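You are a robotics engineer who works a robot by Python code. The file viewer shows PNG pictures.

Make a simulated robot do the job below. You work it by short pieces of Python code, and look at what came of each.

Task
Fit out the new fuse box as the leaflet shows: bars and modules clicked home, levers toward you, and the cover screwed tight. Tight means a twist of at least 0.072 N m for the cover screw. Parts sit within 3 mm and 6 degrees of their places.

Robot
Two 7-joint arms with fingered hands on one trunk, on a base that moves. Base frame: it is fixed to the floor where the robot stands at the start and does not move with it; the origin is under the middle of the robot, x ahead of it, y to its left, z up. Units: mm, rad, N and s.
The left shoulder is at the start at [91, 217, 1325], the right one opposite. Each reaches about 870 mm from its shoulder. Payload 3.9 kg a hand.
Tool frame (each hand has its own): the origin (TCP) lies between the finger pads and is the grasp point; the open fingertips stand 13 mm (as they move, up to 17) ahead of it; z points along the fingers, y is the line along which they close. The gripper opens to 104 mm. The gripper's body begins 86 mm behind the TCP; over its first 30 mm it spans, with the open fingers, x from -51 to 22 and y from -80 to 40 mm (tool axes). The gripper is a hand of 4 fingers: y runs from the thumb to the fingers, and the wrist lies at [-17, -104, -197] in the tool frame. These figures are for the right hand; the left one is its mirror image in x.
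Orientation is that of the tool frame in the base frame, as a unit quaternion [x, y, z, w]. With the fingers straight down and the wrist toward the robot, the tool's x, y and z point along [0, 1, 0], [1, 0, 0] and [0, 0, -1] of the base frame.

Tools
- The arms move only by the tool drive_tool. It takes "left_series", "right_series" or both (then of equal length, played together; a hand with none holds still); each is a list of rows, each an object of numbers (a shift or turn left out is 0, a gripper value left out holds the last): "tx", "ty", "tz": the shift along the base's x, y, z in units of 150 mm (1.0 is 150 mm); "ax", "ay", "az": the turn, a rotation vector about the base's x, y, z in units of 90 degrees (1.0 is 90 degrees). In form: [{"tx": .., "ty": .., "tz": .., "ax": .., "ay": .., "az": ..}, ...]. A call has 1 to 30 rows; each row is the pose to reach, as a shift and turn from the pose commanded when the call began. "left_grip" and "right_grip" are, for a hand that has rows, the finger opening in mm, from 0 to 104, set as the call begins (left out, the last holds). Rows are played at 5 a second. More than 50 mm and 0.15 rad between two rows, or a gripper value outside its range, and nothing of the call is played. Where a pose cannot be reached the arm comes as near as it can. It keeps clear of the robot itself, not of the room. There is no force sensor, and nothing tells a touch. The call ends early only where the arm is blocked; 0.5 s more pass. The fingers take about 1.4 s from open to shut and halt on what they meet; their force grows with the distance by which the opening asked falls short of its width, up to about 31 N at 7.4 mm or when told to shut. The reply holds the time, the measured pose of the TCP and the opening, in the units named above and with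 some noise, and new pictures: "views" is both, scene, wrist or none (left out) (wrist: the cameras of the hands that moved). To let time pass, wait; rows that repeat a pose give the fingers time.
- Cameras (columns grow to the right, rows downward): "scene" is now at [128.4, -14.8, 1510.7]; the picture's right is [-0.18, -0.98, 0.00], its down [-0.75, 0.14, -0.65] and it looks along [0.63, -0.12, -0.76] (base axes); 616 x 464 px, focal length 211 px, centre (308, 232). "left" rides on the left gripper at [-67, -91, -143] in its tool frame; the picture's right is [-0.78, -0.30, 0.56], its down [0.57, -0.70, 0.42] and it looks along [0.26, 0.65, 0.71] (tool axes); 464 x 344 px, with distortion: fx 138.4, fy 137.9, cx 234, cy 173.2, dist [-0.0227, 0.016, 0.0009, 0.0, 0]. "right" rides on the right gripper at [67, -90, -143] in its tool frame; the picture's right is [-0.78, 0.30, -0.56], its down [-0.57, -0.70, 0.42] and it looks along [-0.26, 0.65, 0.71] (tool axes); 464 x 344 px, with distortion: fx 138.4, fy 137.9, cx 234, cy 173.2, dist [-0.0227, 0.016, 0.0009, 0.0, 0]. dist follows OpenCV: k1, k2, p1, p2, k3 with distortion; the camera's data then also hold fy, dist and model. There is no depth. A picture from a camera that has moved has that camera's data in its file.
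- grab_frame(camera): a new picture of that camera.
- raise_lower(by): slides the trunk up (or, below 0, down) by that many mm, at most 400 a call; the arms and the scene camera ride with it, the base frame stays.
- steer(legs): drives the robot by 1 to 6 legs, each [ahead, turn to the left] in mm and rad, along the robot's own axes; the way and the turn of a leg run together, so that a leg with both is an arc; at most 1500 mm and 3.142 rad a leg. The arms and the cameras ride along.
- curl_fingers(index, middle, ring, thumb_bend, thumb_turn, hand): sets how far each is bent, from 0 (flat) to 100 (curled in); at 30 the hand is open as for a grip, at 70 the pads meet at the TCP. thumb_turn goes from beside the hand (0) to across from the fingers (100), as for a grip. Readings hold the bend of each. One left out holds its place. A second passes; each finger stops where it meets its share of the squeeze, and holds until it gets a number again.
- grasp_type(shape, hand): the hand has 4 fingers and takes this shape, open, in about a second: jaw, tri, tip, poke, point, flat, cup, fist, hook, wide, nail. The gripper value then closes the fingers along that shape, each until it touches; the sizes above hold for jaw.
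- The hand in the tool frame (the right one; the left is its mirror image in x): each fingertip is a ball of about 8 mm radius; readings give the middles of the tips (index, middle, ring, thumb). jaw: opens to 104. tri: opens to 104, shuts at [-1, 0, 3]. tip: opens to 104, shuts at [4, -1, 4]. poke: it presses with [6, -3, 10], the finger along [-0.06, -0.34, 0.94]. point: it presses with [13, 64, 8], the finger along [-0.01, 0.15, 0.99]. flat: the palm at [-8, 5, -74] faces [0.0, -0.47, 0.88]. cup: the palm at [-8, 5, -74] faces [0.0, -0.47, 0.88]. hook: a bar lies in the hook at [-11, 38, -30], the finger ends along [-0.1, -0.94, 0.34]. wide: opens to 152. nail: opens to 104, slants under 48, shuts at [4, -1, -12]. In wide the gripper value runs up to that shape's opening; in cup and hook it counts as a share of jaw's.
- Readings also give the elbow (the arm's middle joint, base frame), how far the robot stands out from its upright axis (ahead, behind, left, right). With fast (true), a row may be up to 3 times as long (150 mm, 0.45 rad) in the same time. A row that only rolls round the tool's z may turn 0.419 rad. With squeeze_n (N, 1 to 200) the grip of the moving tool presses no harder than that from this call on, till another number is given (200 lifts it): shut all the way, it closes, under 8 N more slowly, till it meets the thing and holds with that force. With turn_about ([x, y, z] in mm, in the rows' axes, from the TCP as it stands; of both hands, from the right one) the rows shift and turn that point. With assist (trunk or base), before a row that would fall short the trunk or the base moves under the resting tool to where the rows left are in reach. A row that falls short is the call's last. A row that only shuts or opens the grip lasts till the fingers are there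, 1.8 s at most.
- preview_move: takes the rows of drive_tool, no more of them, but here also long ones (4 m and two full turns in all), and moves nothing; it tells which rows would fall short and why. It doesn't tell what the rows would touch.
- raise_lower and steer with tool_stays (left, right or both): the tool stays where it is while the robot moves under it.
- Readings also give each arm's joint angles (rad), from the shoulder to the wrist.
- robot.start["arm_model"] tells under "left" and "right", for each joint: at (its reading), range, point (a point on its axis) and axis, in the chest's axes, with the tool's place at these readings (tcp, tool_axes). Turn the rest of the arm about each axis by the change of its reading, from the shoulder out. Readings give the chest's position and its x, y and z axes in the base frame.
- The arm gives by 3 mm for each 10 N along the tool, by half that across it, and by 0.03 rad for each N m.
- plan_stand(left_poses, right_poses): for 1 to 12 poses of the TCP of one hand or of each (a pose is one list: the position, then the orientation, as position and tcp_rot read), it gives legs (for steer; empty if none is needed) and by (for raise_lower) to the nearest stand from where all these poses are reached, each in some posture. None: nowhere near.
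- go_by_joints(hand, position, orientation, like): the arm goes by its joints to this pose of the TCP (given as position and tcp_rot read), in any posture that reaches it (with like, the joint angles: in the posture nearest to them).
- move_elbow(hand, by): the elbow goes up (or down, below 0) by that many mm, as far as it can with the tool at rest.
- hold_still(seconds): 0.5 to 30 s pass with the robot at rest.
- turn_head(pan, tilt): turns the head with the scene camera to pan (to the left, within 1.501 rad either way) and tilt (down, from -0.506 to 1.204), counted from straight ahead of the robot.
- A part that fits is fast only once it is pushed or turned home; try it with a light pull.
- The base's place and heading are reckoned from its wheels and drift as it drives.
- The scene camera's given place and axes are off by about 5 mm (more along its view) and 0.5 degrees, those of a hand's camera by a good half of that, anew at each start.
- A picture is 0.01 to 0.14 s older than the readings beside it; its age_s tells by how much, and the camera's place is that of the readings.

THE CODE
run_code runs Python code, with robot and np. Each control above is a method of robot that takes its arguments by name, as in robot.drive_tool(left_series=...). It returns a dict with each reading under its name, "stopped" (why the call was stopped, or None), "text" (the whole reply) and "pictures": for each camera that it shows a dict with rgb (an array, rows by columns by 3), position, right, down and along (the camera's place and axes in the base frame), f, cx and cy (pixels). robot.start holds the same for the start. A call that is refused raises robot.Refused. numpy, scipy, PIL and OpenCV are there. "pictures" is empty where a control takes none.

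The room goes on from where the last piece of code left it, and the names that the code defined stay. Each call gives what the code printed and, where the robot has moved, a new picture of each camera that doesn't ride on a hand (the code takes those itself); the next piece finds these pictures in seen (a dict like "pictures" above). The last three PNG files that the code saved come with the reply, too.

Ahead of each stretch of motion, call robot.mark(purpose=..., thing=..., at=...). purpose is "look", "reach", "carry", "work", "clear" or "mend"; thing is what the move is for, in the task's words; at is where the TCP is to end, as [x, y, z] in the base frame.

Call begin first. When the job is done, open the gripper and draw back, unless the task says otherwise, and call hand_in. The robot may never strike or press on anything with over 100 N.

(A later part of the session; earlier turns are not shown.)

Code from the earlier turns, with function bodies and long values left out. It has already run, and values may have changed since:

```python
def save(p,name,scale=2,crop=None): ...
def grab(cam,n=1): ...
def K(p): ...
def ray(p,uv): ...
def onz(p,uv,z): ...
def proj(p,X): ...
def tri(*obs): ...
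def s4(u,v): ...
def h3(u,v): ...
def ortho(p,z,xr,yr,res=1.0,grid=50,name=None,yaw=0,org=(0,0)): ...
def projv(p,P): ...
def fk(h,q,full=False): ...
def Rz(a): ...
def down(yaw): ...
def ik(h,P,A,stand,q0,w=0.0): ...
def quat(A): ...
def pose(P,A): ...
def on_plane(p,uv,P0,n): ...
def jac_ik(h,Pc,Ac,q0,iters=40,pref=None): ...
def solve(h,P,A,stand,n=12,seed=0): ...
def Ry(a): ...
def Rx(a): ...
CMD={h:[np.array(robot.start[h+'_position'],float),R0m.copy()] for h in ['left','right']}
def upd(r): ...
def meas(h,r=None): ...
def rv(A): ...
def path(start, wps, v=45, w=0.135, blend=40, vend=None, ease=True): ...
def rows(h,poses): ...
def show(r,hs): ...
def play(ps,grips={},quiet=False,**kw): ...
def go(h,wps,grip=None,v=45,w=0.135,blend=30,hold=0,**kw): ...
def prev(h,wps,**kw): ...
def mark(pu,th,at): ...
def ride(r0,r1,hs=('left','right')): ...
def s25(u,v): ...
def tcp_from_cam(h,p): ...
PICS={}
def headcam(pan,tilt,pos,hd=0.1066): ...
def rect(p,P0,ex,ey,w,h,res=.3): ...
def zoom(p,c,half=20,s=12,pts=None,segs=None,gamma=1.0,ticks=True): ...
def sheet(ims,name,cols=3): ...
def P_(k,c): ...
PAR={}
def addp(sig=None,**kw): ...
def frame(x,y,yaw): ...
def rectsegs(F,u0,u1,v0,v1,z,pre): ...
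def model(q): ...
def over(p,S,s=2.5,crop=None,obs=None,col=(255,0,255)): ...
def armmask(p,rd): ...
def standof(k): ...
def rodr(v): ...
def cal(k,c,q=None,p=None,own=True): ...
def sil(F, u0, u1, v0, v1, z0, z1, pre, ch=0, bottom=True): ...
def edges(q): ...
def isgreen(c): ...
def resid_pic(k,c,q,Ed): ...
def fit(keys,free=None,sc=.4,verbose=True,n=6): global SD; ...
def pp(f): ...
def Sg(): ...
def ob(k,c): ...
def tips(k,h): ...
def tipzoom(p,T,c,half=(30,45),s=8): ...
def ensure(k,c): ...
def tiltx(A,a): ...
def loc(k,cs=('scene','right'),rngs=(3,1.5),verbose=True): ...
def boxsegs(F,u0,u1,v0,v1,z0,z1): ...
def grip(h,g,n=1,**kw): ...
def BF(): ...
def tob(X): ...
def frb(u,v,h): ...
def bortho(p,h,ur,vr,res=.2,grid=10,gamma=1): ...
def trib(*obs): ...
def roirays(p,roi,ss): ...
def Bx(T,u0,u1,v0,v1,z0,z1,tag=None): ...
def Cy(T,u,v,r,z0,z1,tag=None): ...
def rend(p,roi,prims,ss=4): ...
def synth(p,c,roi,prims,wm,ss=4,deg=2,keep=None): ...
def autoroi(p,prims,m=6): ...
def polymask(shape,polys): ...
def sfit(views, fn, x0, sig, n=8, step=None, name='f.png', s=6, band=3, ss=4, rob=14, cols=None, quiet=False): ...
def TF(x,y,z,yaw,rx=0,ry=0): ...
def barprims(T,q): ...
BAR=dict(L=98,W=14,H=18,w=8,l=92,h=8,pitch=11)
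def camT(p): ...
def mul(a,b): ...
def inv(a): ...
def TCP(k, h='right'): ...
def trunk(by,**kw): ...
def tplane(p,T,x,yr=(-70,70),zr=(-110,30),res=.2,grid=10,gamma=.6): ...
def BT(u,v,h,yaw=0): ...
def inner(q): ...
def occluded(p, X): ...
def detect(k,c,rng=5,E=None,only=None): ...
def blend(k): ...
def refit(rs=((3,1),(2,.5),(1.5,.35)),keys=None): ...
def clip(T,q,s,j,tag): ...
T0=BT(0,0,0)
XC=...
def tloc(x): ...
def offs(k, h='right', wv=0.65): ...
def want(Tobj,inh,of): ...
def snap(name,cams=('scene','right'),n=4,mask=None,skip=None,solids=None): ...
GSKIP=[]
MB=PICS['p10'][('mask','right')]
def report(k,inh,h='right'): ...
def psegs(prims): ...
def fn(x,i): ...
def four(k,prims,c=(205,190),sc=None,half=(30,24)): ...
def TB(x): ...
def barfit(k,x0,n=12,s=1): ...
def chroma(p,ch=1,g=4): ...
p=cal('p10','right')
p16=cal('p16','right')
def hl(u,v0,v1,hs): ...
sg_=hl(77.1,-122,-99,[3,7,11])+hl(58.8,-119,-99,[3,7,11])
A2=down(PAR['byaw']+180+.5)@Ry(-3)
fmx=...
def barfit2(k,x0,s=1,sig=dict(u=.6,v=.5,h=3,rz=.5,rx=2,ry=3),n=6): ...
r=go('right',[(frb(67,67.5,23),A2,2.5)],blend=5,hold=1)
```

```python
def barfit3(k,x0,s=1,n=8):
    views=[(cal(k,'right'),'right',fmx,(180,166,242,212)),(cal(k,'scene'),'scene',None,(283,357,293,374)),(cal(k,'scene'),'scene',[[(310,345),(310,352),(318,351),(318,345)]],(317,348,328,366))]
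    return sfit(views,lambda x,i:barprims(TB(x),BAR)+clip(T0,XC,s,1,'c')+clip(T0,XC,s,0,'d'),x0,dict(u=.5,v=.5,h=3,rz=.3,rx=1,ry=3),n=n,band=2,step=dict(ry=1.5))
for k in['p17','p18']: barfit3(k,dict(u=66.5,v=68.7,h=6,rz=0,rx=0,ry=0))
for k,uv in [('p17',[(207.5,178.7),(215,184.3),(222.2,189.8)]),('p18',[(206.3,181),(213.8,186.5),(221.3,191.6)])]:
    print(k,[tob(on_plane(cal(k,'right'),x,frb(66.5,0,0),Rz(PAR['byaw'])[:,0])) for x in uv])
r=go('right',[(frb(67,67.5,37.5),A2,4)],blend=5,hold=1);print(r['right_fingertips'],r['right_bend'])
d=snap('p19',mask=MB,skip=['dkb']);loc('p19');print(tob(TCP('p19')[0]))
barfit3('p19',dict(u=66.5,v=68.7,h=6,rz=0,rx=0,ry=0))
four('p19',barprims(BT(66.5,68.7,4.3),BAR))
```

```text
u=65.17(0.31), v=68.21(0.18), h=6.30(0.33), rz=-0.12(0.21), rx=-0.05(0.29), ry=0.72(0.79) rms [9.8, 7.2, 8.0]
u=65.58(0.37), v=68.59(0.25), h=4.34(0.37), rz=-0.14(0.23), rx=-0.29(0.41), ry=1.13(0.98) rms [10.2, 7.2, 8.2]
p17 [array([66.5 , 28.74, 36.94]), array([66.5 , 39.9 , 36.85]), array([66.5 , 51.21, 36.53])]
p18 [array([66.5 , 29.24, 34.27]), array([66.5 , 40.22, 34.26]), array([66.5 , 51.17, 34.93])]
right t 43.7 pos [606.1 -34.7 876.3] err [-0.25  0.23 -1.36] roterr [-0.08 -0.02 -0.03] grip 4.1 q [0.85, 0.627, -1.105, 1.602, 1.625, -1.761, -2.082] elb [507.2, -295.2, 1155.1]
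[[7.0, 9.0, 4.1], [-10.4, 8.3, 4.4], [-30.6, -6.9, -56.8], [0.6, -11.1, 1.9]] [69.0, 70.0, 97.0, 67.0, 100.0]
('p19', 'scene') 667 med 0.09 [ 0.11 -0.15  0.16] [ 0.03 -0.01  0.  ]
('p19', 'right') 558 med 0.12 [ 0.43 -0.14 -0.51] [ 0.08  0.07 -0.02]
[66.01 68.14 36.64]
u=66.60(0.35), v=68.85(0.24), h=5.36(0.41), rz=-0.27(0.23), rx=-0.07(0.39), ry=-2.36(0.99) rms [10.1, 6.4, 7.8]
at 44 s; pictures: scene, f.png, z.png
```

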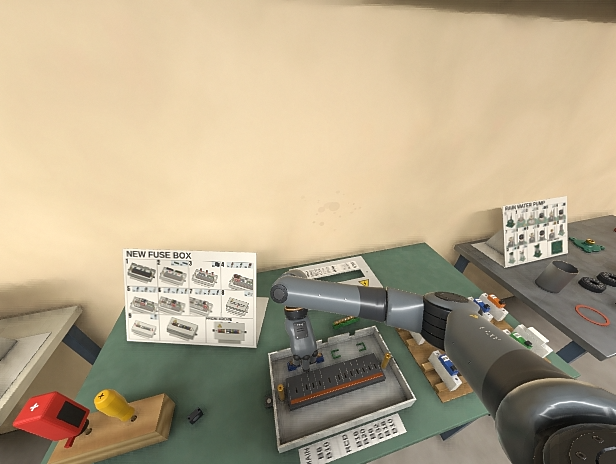

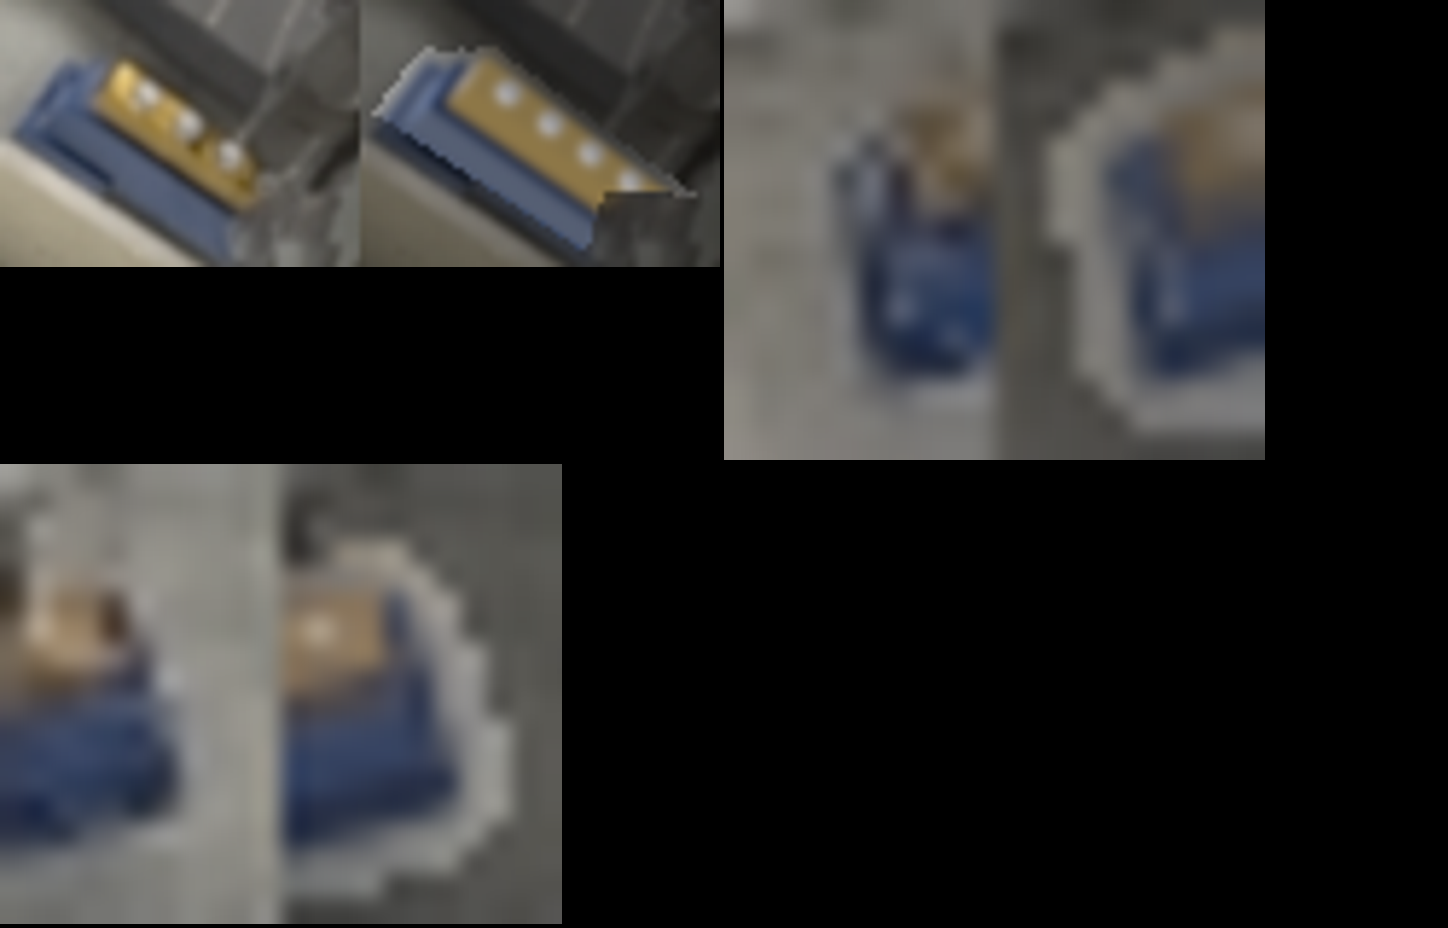

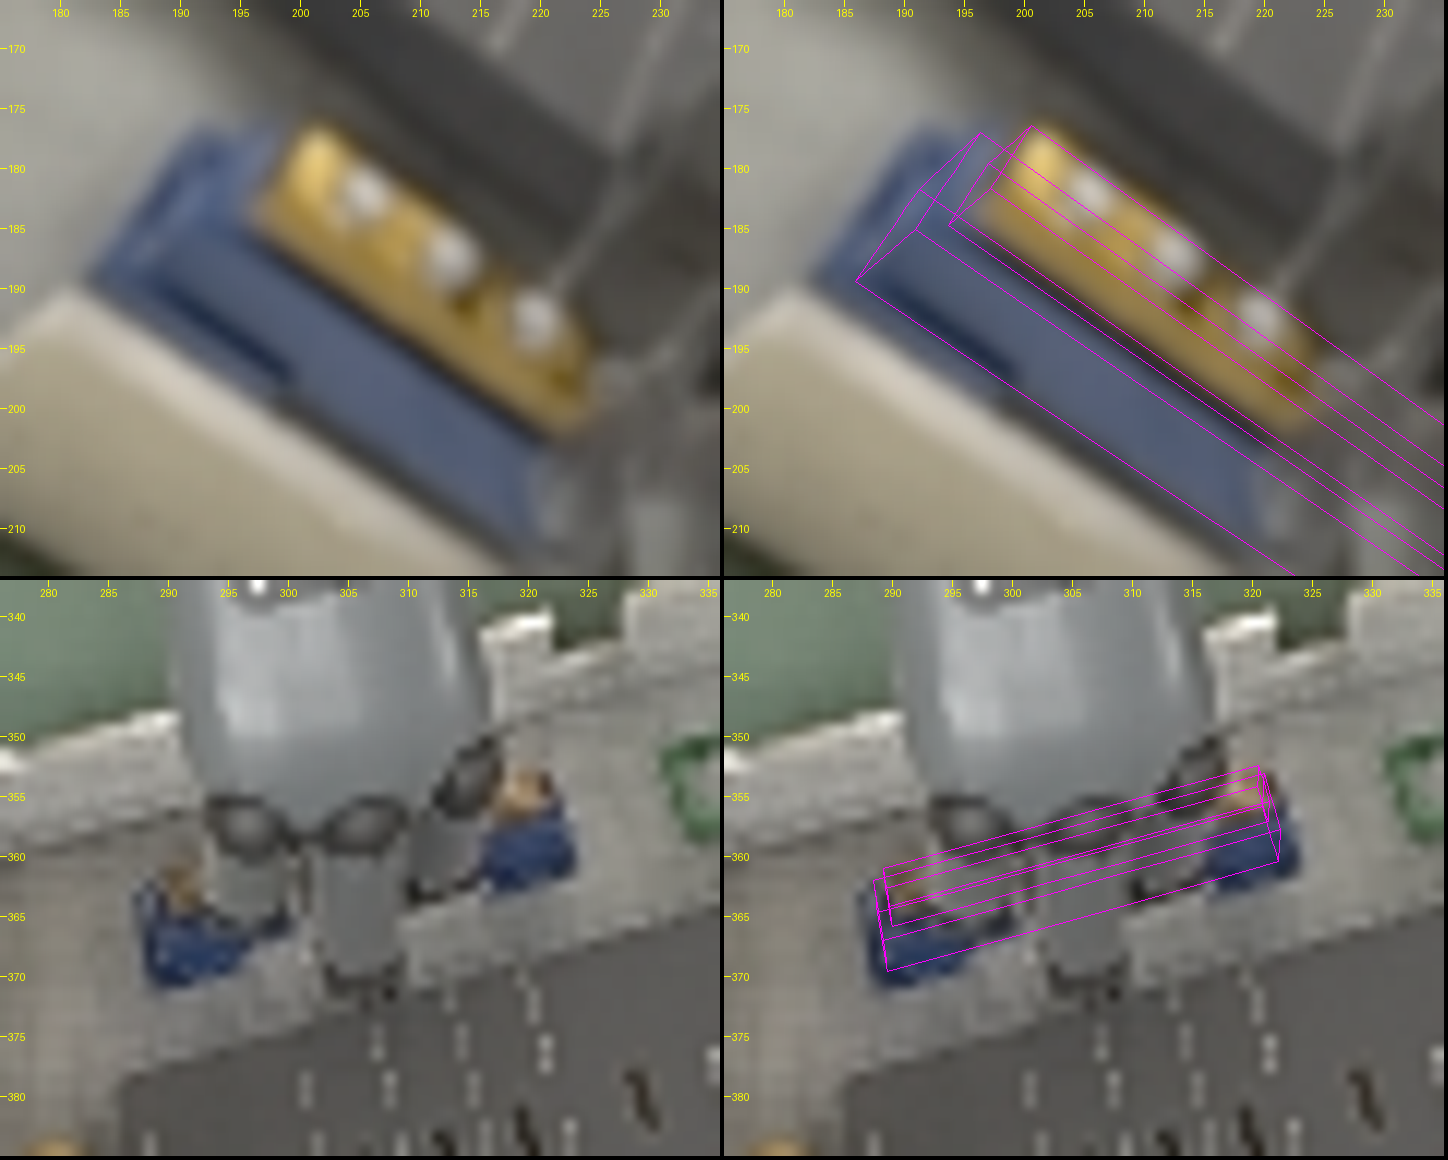

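```python
for k in ['p17','p18','p19']: PICS[k]['skip']=['dkb']
refit(rs=((1.5,.35),))
T0=BT(0,0,0)
views=[(cal('p4','right'),'right',None),(cal('p3','right'),'right',None),(cal('p2','right'),'right',[[(120,140),(120,170),(160,170),(150,156)]]),(cal('p6','scene'),'scene',None),(cal('p10','right'),'right',None,(0,188,58,240)),(cal('p19','right'),'right',None,(0,188,58,240))]
XG=sfit(views,lambda x,i:barprims(TF(x['x'],x['y'],PAR['tz'],x['a']),x),dict(BAR,x=712,y=-190,a=12.6),dict(x=3,y=3,a=3,L=1,W=1,H=1,h=1,w=.5,l=1),n=6,band=2)
print(tob([XG['x'],XG['y'],840]))
```

```text
{'p0s': (635, 0.11), 'p0l': (685, 0.11), 'p0r': (569, 0.15), 'p1l': (496, 0.22), 'p2s': (831, 0.11), 'p2l': (510, 0.15), 'p2r': (755, 0.09), 'p3s': (792, 0.11), 'p3r': (646, 0.14), 'p4s': (838, 0.11), 'p4l': (433, 0.14), 'p4r': (523, 0.13), 'p5s': (409, 0.11), 'p6s': (904, 0.09), 'p7s': (748, 0.1), 'p7r': (254, 0.09), 'p8s': (699, 0.09), 'p8r': (179, 0.07), 'p9s': (779, 0.09), 'p9r': (257, 0.16), 'p10s': (680, 0.09), 'p10r': (540, 0.08), 'p11s': (682, 0.09), 'p11r': (528, 0.08), 'p12s': (670, 0.09), 'p12r': (505, 0.08), 'p13s': (663, 0.09), 'p13r': (500, 0.08), 'p14s': (674, 0.09), 'p14r': (469, 0.06), 'p15s': (671, 0.08), 'p15r': (478, 0.06), 'p16s': (677, 0.09), 'p16r': (494, 0.07), 'p17s': (674, 0.09), 'p17r': (486, 0.06), 'p18s': (673, 0.09), 'p18r': (529, 0.07), 'p19s': (667, 0.09), 'p19r': (562, 0.09)}
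tz=839.91(1.16), bx=547.18(0.25), by=-109.46(0.27), bD=200.18(0.21), bW=341.33(0.37), bH=45.29(0.16), cx=896.89(0.38), cy=-191.99(0.34), cD=199.60(0.42), cW=340.23(0.45), cH=26.41(0.29), wu=0.34(0.14), wD=47.43(0.21), wW=256.64(0.37), su0=-140.45(0.15), su1=-93.42(29.97), sW=256.02(0.28), sv=-0.17(0.08), tu0=-159.26(0.23), tu1=479.09(0.52), tv0=-678.90(0.92), tv1=682.17(0.74), lx=710.32(0.56), ly=321.52(0.52), lW=421.86(0.51), lH=301.38(0.34), ou=-22.38(0.05), oD=8.77(0.06), oz=22.50(3.00), oW=257.06(0.93), ru=0.10(0.07), rD=67.56(0.14), rW=267.07(0.29), rz=21.71(0.14), byaw=6.34(0.06), cyaw=6.74(0.08), lyaw=-11.08(0.07), ltilt=30.28(0.05), tyaw=6.28(0.06), lz=4.66(0.23), ct=4.25(0.33), rv=0.16(0.06), ku=66.42(0.09), kw=18.51(0.08), kv0=15.99(0.08), kv1=120.28(0.16), kz=5.81(0.15), kv=0.01(0.08), pv=146.00(3.00), pu=0.00(3.00), pr=6.00(3.00), pz=66.00(3.00), pitch=18.33(0.02)
scene_t0=3.40(0.59), scene_r0=-0.46(0.04), scene_t1=-0.51(0.91), scene_r1=-0.29(0.06), scene_t2=15.93(0.96), scene_r2=0.15(0.04), scene_f=-0.0059, scene_k=-0.0010, left_t0=-2.64(0.97), left_r0=-0.05(0.07), left_t1=3.41(0.84), left_r1=0.12(0.07), left_t2=-1.70(1.18), left_r2=-0.22(0.06), left_f=0.0031, left_k=-0.0025, right_t0=2.78(0.76), right_r0=0.14(0.05), right_t1=3.66(0.48), right_r1=0.09(0.04), right_t2=5.65(0.77), right_r2=-0.12(0.05), right_f=-0.0016, right_k=-0.0018, st0_x=1.20(0.59), st0_y=-1.41(0.60), st0_a=-0.11(0.05)
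x=712.61(0.06), y=-190.51(0.08), a=12.46(0.08), L=98.63(0.31), W=10.87(0.12), H=16.60(0.30), h=11.32(0.32), w=7.94(0.08), l=93.05(0.16) rms [6.7, 5.8, 5.3, 8.2, 7.2, 8.2]
[155.47 -98.83   0.09]
at 44 s; pictures: f.png
```

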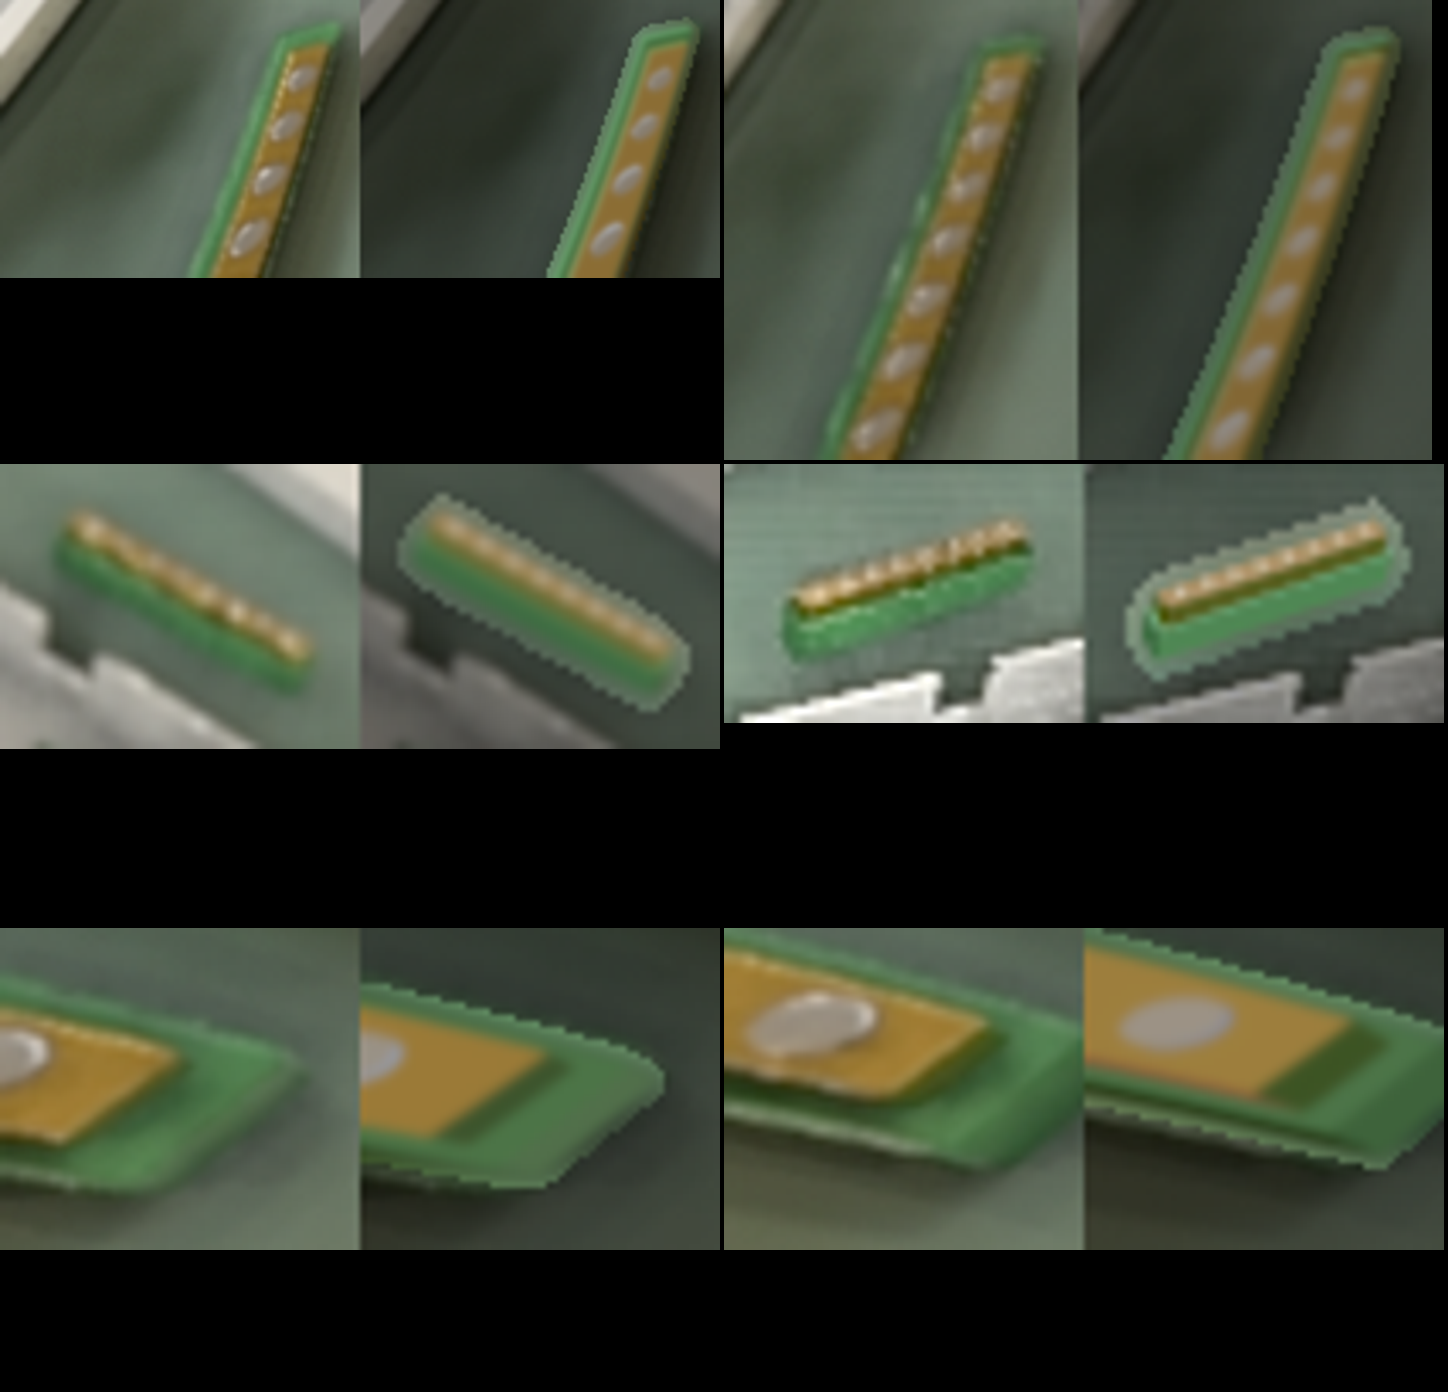

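View /workdir/runs/start0/f.png

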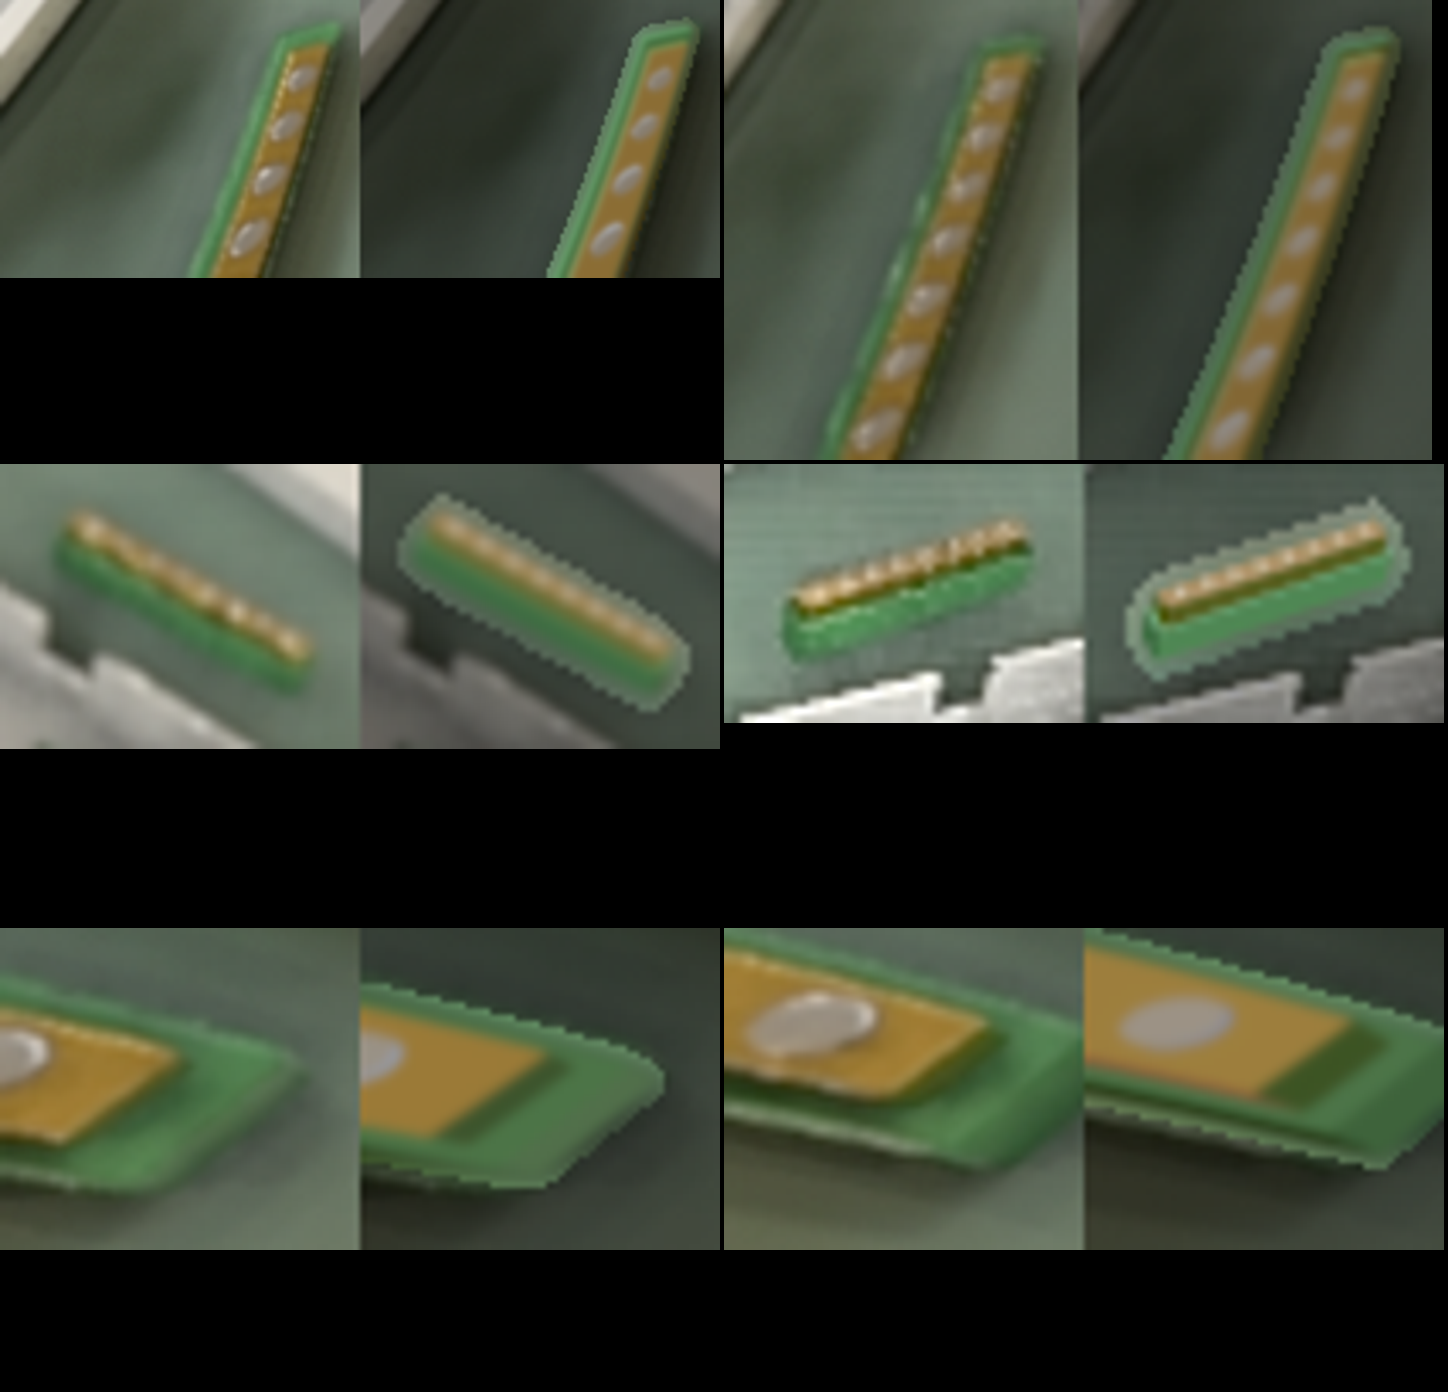

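```python
BAR.update(W=13,H=17.5,h=10.3,w=8.2,l=93,L=99)
Ag=down(192.46)@Ry(-2);Pg=np.array([712.6+.3,-190.5-.8,PAR['tz']+26.5])
wp=[(frb(110,10,85),down(189)@Ry(-2)),(Pg+[0,0,50],Ag),(Pg,Ag,20)]
rr=prev('right',[(frb(67,67.5,62),A2)]+wp)
if 'every row' in rr['text']:
    mark('clear','blue bar',frb(67,67.5,62))
    r=go('right',[(frb(67,66,62),A2)],blend=10,v=25)
    mark('reach','green bar',Pg)
    r=go('right',wp,grip=25)
    d=snap('p20',skip=['dkb']);loc('p20');print(TCP('p20')[0]-Pg)
    four('p20',barprims(TF(712.6,-190.5,PAR['tz'],12.46),BAR),c=(215,195),half=(36,28))
```

```text
10 every row is in reach
right fingertips at the last pose, as now bent (base frame): [[705.0, -200.0, 862.0], [703.0, -183.0, 863.0], [713.0, -163.0, 924.0], [723.0, -189.0, 864.0]]
right t 44.6 pos [607.9 -36.5 902.3] err [ 1.42 -0.04  0.39] roterr [ 0.16  0.08 -0.11] grip 0.0 q [0.881, 0.667, -1.091, 1.658, 1.676, -1.78, -2.046] elb [509.4, -299.7, 1168.5]
right t 46.9 pos [ 712.8 -191.9  866.3] err [-0.1  -0.6  -0.11] roterr [-0.04 -0.06  0.04] grip 25.3 q [0.993, 0.74, -1.237, 1.189, 1.649, -1.801, -2.641] elb [520.3, -309.4, 1198.4]
('p20', 'scene') 795 med 0.09 [-0.05 -0.12  0.19] [ 0.01 -0.01 -0.  ]
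('p20', 'right') 244 med 0.08 [-0.89  0.2  -0.52] [ 0.08 -0.02  0.03]
[-0.07 -0.53 -0.28]
at 47 s; pictures: scene, z.png
```

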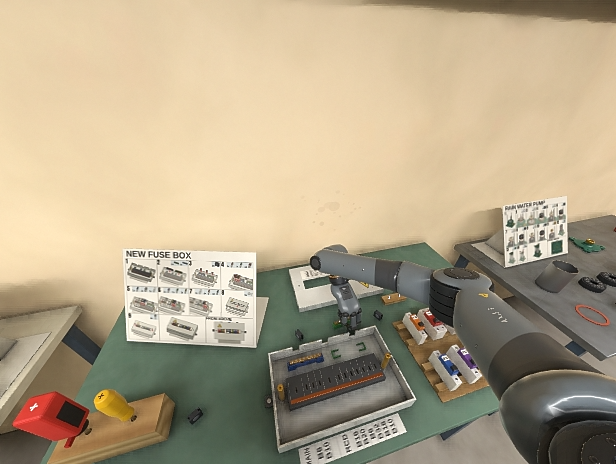

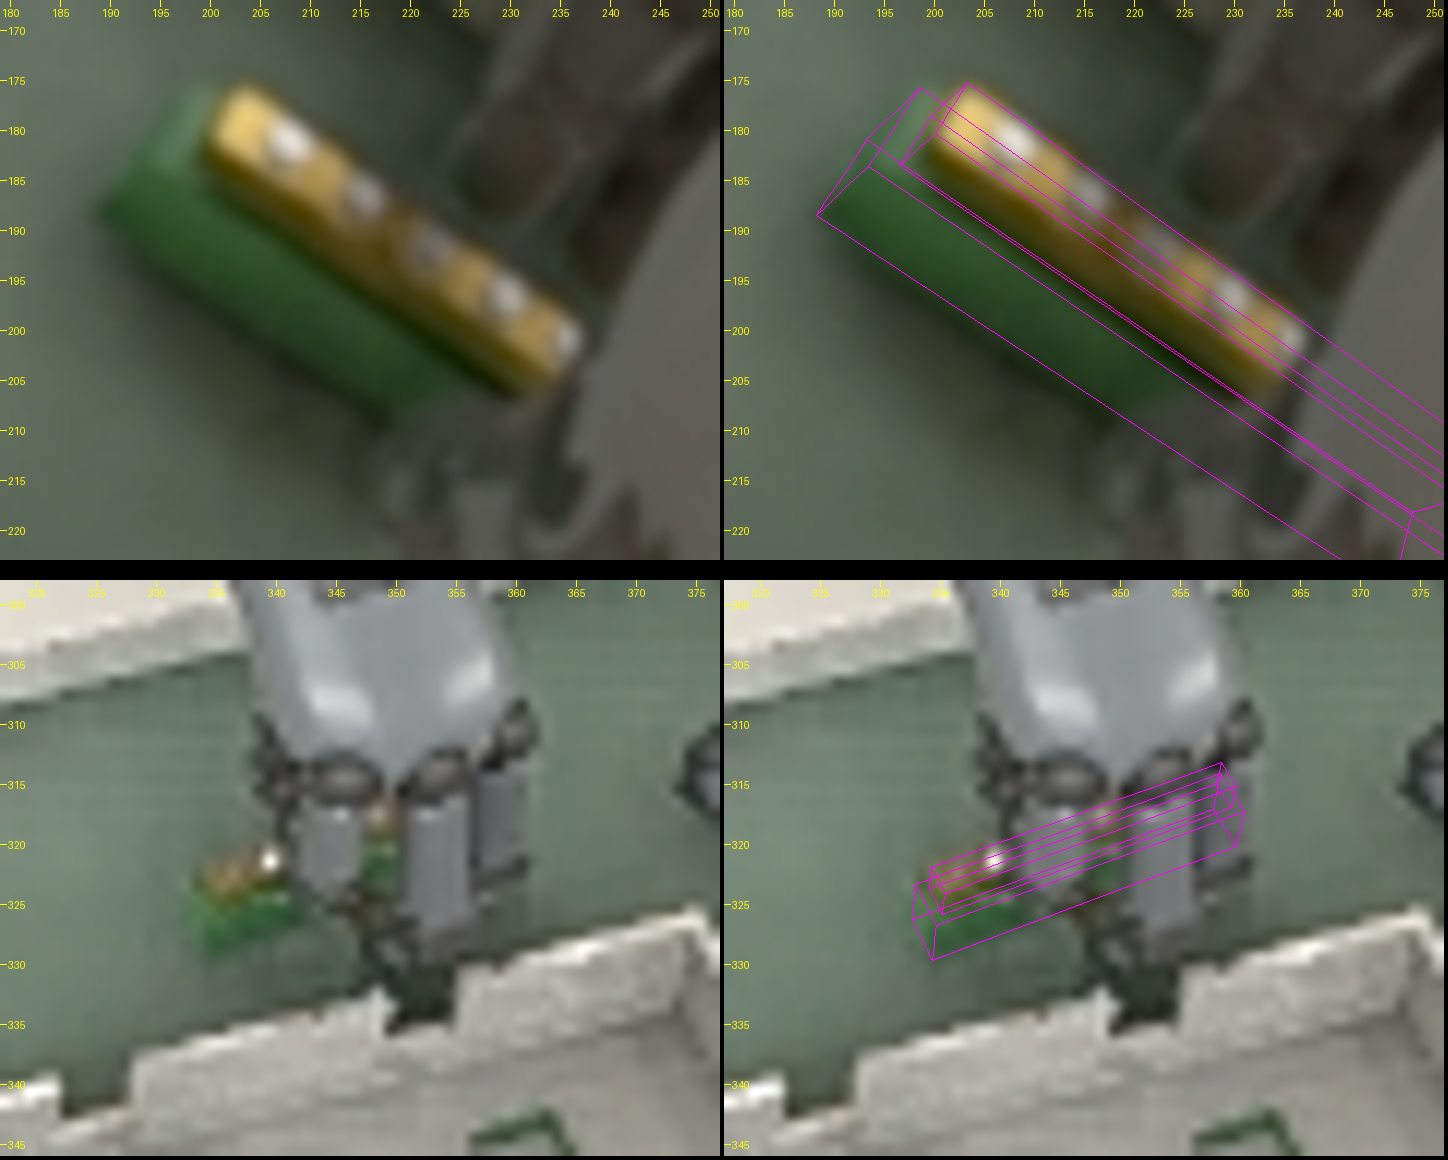

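```python
r=grip('right',0,squeeze_n=25);print(r['right_fingertips'])
d=snap('p21',skip=['dkb']);loc('p21')
def WT(x): return (np.array([x['x'],x['y'],x['z']]),Rz(x['a'])@Rx(x['rx'])@Ry(x['ry']))
fmg=[[(226,165),(224,186),(232,194),(245,198),(245,165)],[(221,199),(217,212),(245,212),(245,197),(232,198)]]
def gfit(k,x0,sig): return sfit([(cal(k,'right'),'right',fmg,(183,168,240,212)),(cal(k,'scene'),'scene',None,(328,316,340,334))],lambda x,i:barprims(WT(x),BAR),x0,sig,n=6,band=2,step=dict(ry=1.5))
xa=gfit('p20',dict(x=712.6,y=-190.5,z=PAR['tz'],a=12.46,rx=0,ry=0),dict(x=2,y=2))
xg=gfit('p21',dict(x=712.6,y=-190.5,z=PAR['tz'],a=12.46,rx=0,ry=0),dict(x=2,y=2,a=1.5,ry=4,z=.4))
four('p21',barprims(WT(xg),BAR),c=(215,195),half=(36,28))
```

```text
right t 48.2 pos [ 713.2 -192.2  867. ] err [ 0.3  -0.9   0.59] roterr [-0.02 -0.22  0.04] grip 7.8 q [0.995, 0.74, -1.237, 1.19, 1.649, -1.801, -2.641] elb [524.2, -308.3, 1197.2]
[[8.2, 11.6, 4.3], [-11.2, 9.1, 3.5], [-29.4, -7.2, -55.2], [0.1, -13.8, 2.8]]
('p21', 'scene') 796 med 0.09 [-0.01 -0.1   0.16] [ 0.01 -0.   -0.  ]
('p21', 'right') 247 med 0.08 [-0.44 -0.07 -0.58] [0.09 0.01 0.04]
x=713.04(0.12), y=-190.50(0.21) rms [8.2, 5.7]
x=714.01(0.48), y=-190.05(0.24), a=12.93(0.38), ry=0.77(1.16), z=839.69(0.33) rms [8.6, 5.8]
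at 48 s; pictures: scene, f.png, z.png
```

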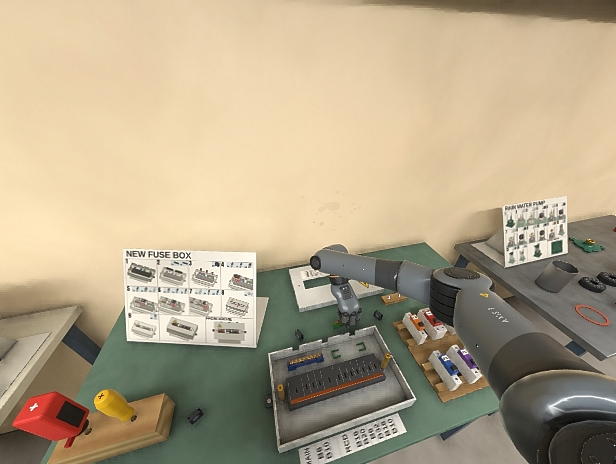

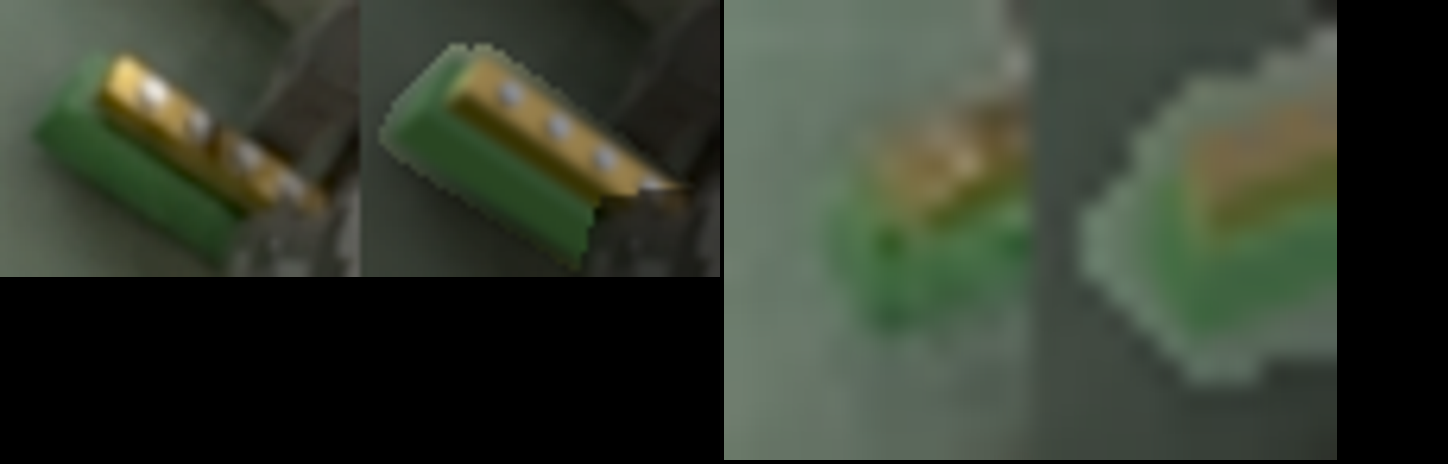

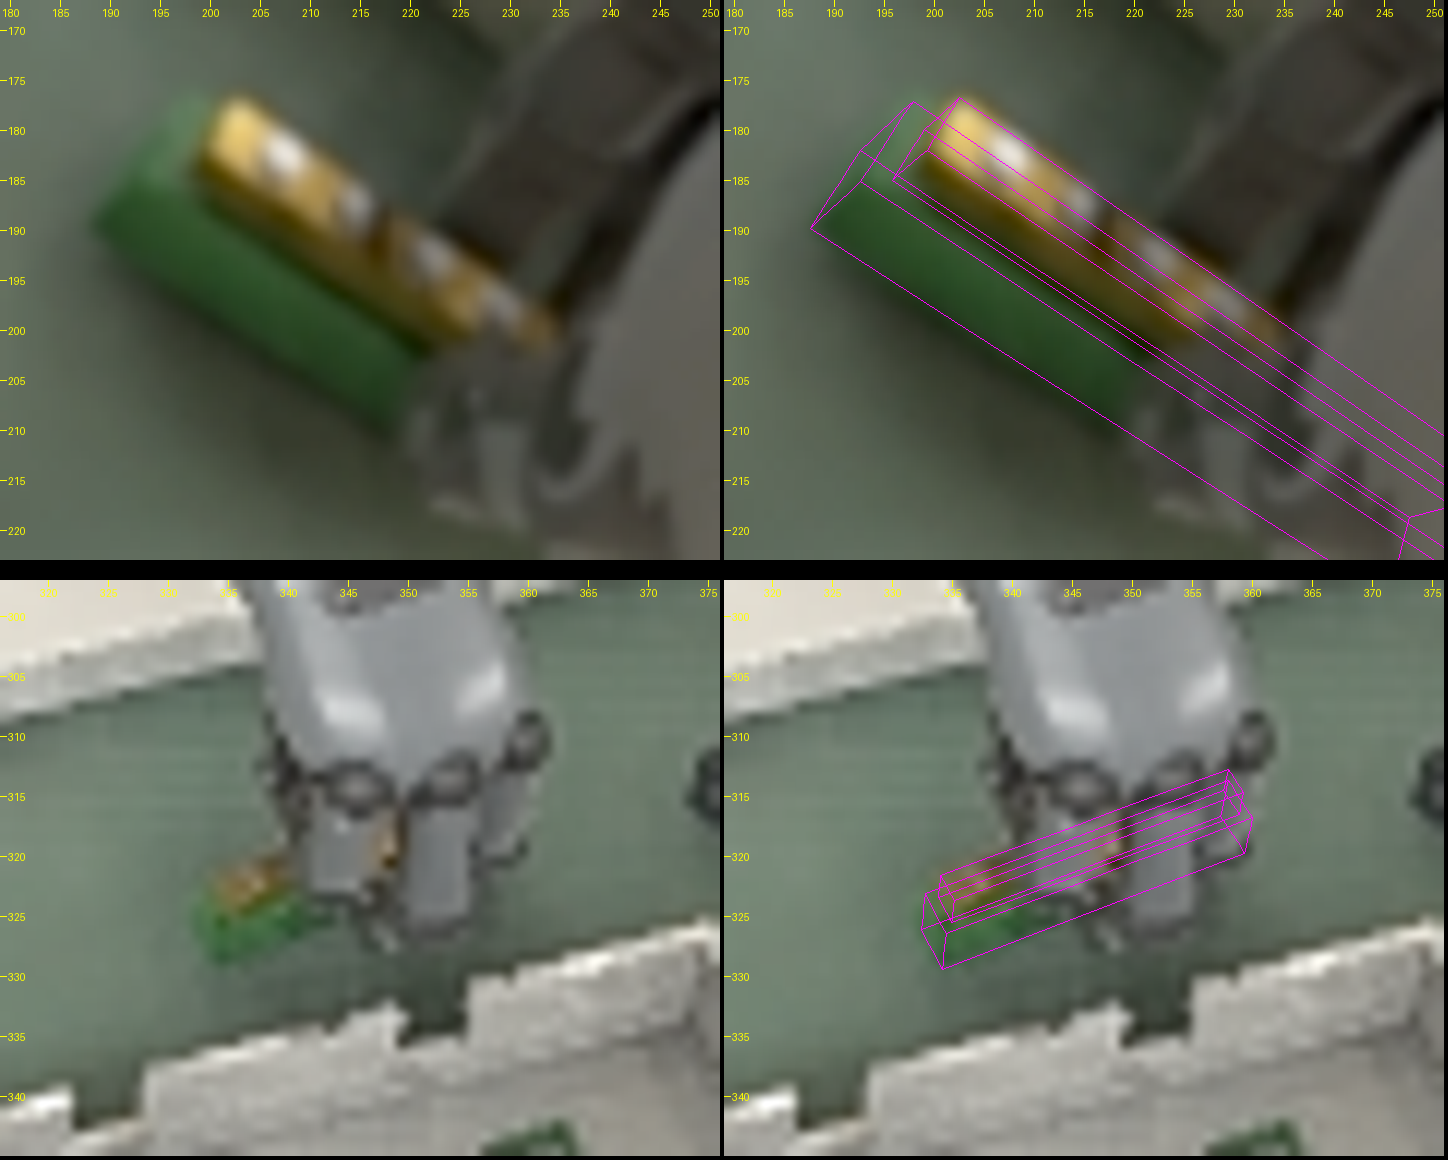

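```python
xg.update(x=713.8,a=12.8,z=839.9)
INB=mul(inv(TCP('p21')),WT(xg));print(INB)
of=(np.array([-.5,-.2,0]),np.eye(3))
W=want(BT(66.5,-68.3,14),INB,of)
mark('carry','green bar',W[0]+[0,0,-9])
r=go('right',[(CMD['right'][0]+[0,0,62],None,30),(W[0]+[0,0,50],W[1],35),W+(20,)],blend=20);print(r['right_fingertips'])
d=snap('p22',mask=MB,skip=['dk']);loc('p22');report('p22',INB)
GSKIP[:]=['dk']
four('p22',barprims(mul(TCP('p22'),INB),BAR)+clip(T0,XC,-1,0,'c')+clip(T0,XC,-1,1,'c'))
```

```text
(array([-0.77, -0.89, 26.84]), array([[-0.  , -1.  , -0.03],
       [-1.  ,  0.01, -0.02],
       [ 0.02,  0.03, -1.  ]]))
right t 50.5 pos [ 621.  -171.9  882.1] err [ 0.8  -0.31  1.4 ] roterr [-0.26  0.01  0.11] grip 2.4 q [0.92, 1.004, -1.265, 1.723, 1.761, -1.646, -2.286] elb [488.7, -376.2, 1220.2]
[[7.3, 9.1, 4.1], [-10.4, 8.2, 3.4], [-30.3, -6.0, -60.9], [-0.3, -10.4, 2.1]]
('p22', 'scene') 710 med 0.08 [-0.13 -0.04  0.18] [ 0.01 -0.    0.  ]
('p22', 'right') 177 med 0.06 [-0.77  0.04 -0.48] [ 0.03 -0.01  0.06]
cam obj in box [ 67.58 -69.3   14.61] [-0.23  0.1   0.01]
read obj in box [ 67.75 -68.67  15.39] [-0.26  0.04  0.11]
at 50 s; pictures: scene, z.png
```

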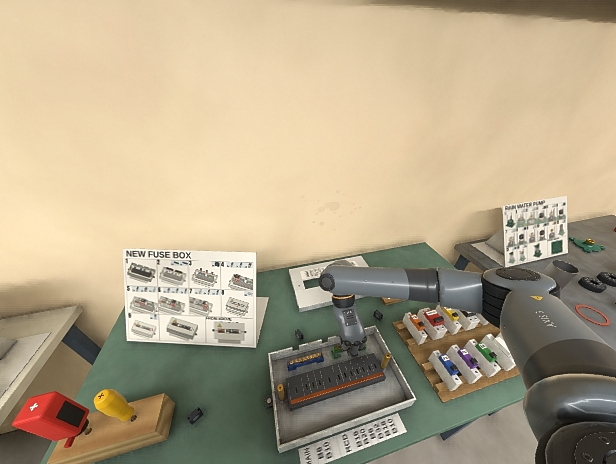

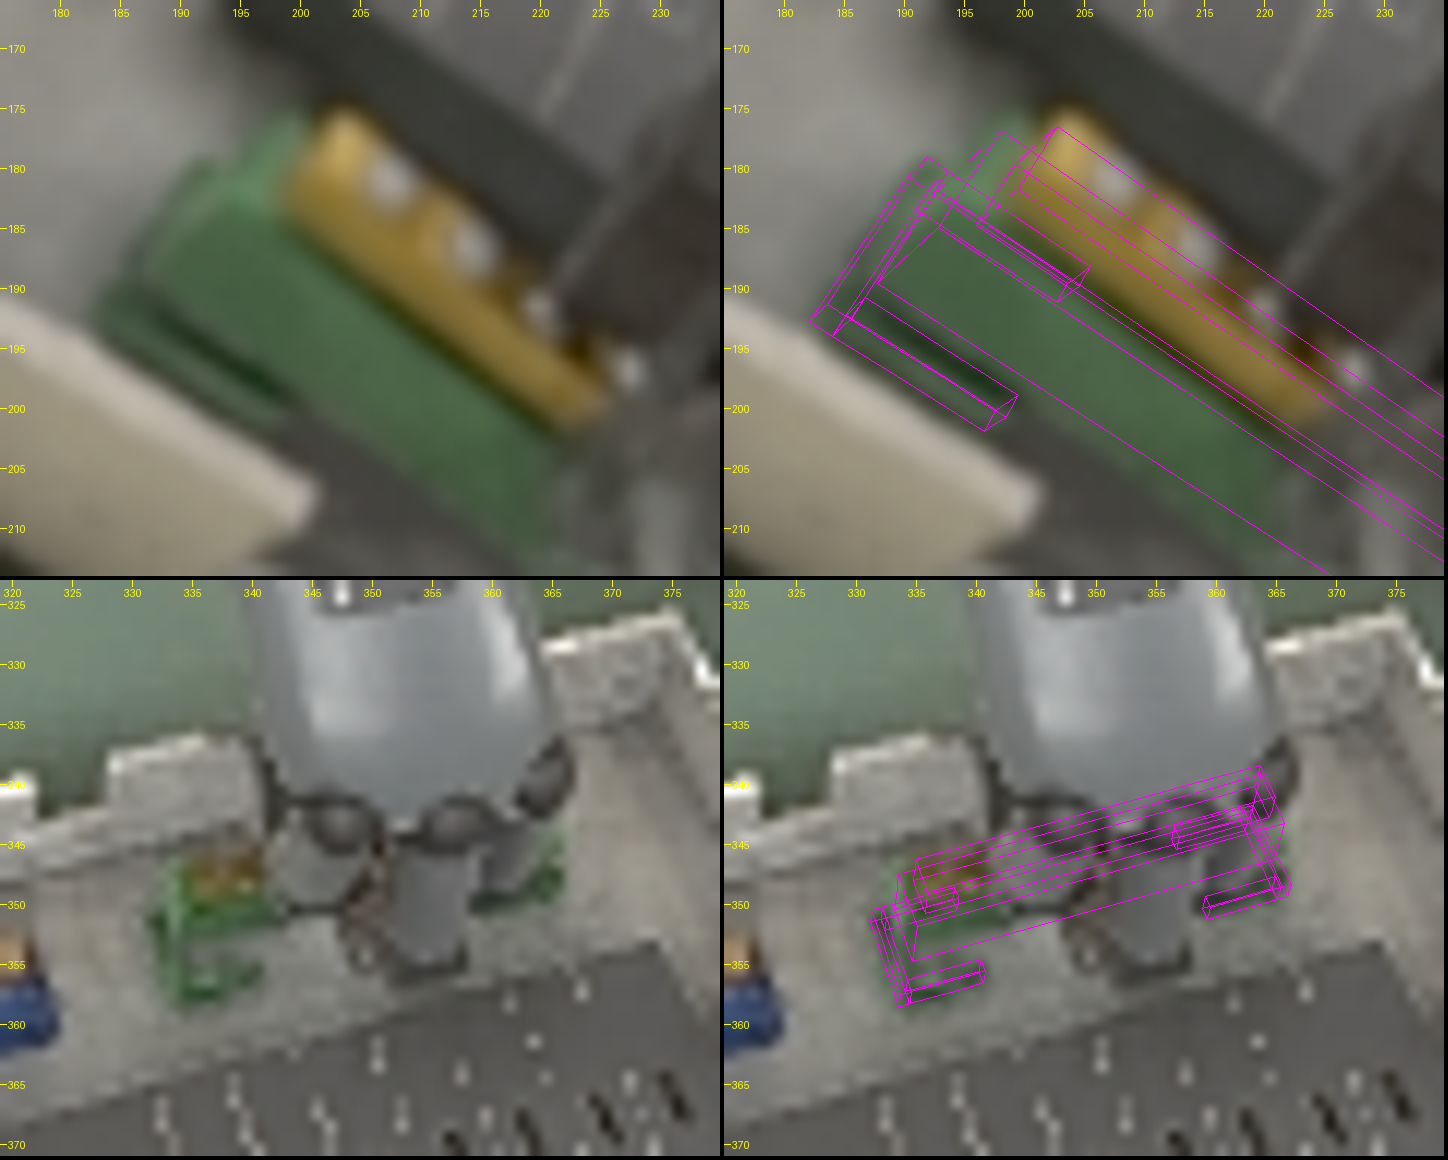

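```python
fmx2=[[(196,165),(200,172),(206,173),(245,203),(245,165)],[(222,198),(219,212),(245,212),(245,197)],[(176,189),(202,206),(202,212),(176,212)]]
def gfit2(k,x0,sig=dict(u=3,v=1.5,h=2,rz=2,rx=2,ry=15),n=12):
    views=[(cal(k,'right'),'right',fmx2,(178,166,238,212)),(cal(k,'scene'),'scene',[[(326,338),(326,347),(342,343),(342,338)]],(327,342,341,362))]
    return sfit(views,lambda x,i:barprims(TB(x),BAR)+clip(T0,XC,-1,1,'c')+clip(T0,XC,-1,0,'d'),x0,sig,n=n,band=2,step=dict(ry=1.5))
x22=gfit2('p22',dict(u=70,v=-69,h=14,rz=0,rx=0,ry=-10))
four('p22',barprims(TB(x22),BAR))
```

```text
u=69.76(0.39), v=-70.54(0.23), h=13.17(0.45), rz=-4.56(0.37), rx=-1.68(0.44), ry=-8.11(1.09) rms [7.8, 6.9]
at 50 s; pictures: f.png, z.png
```

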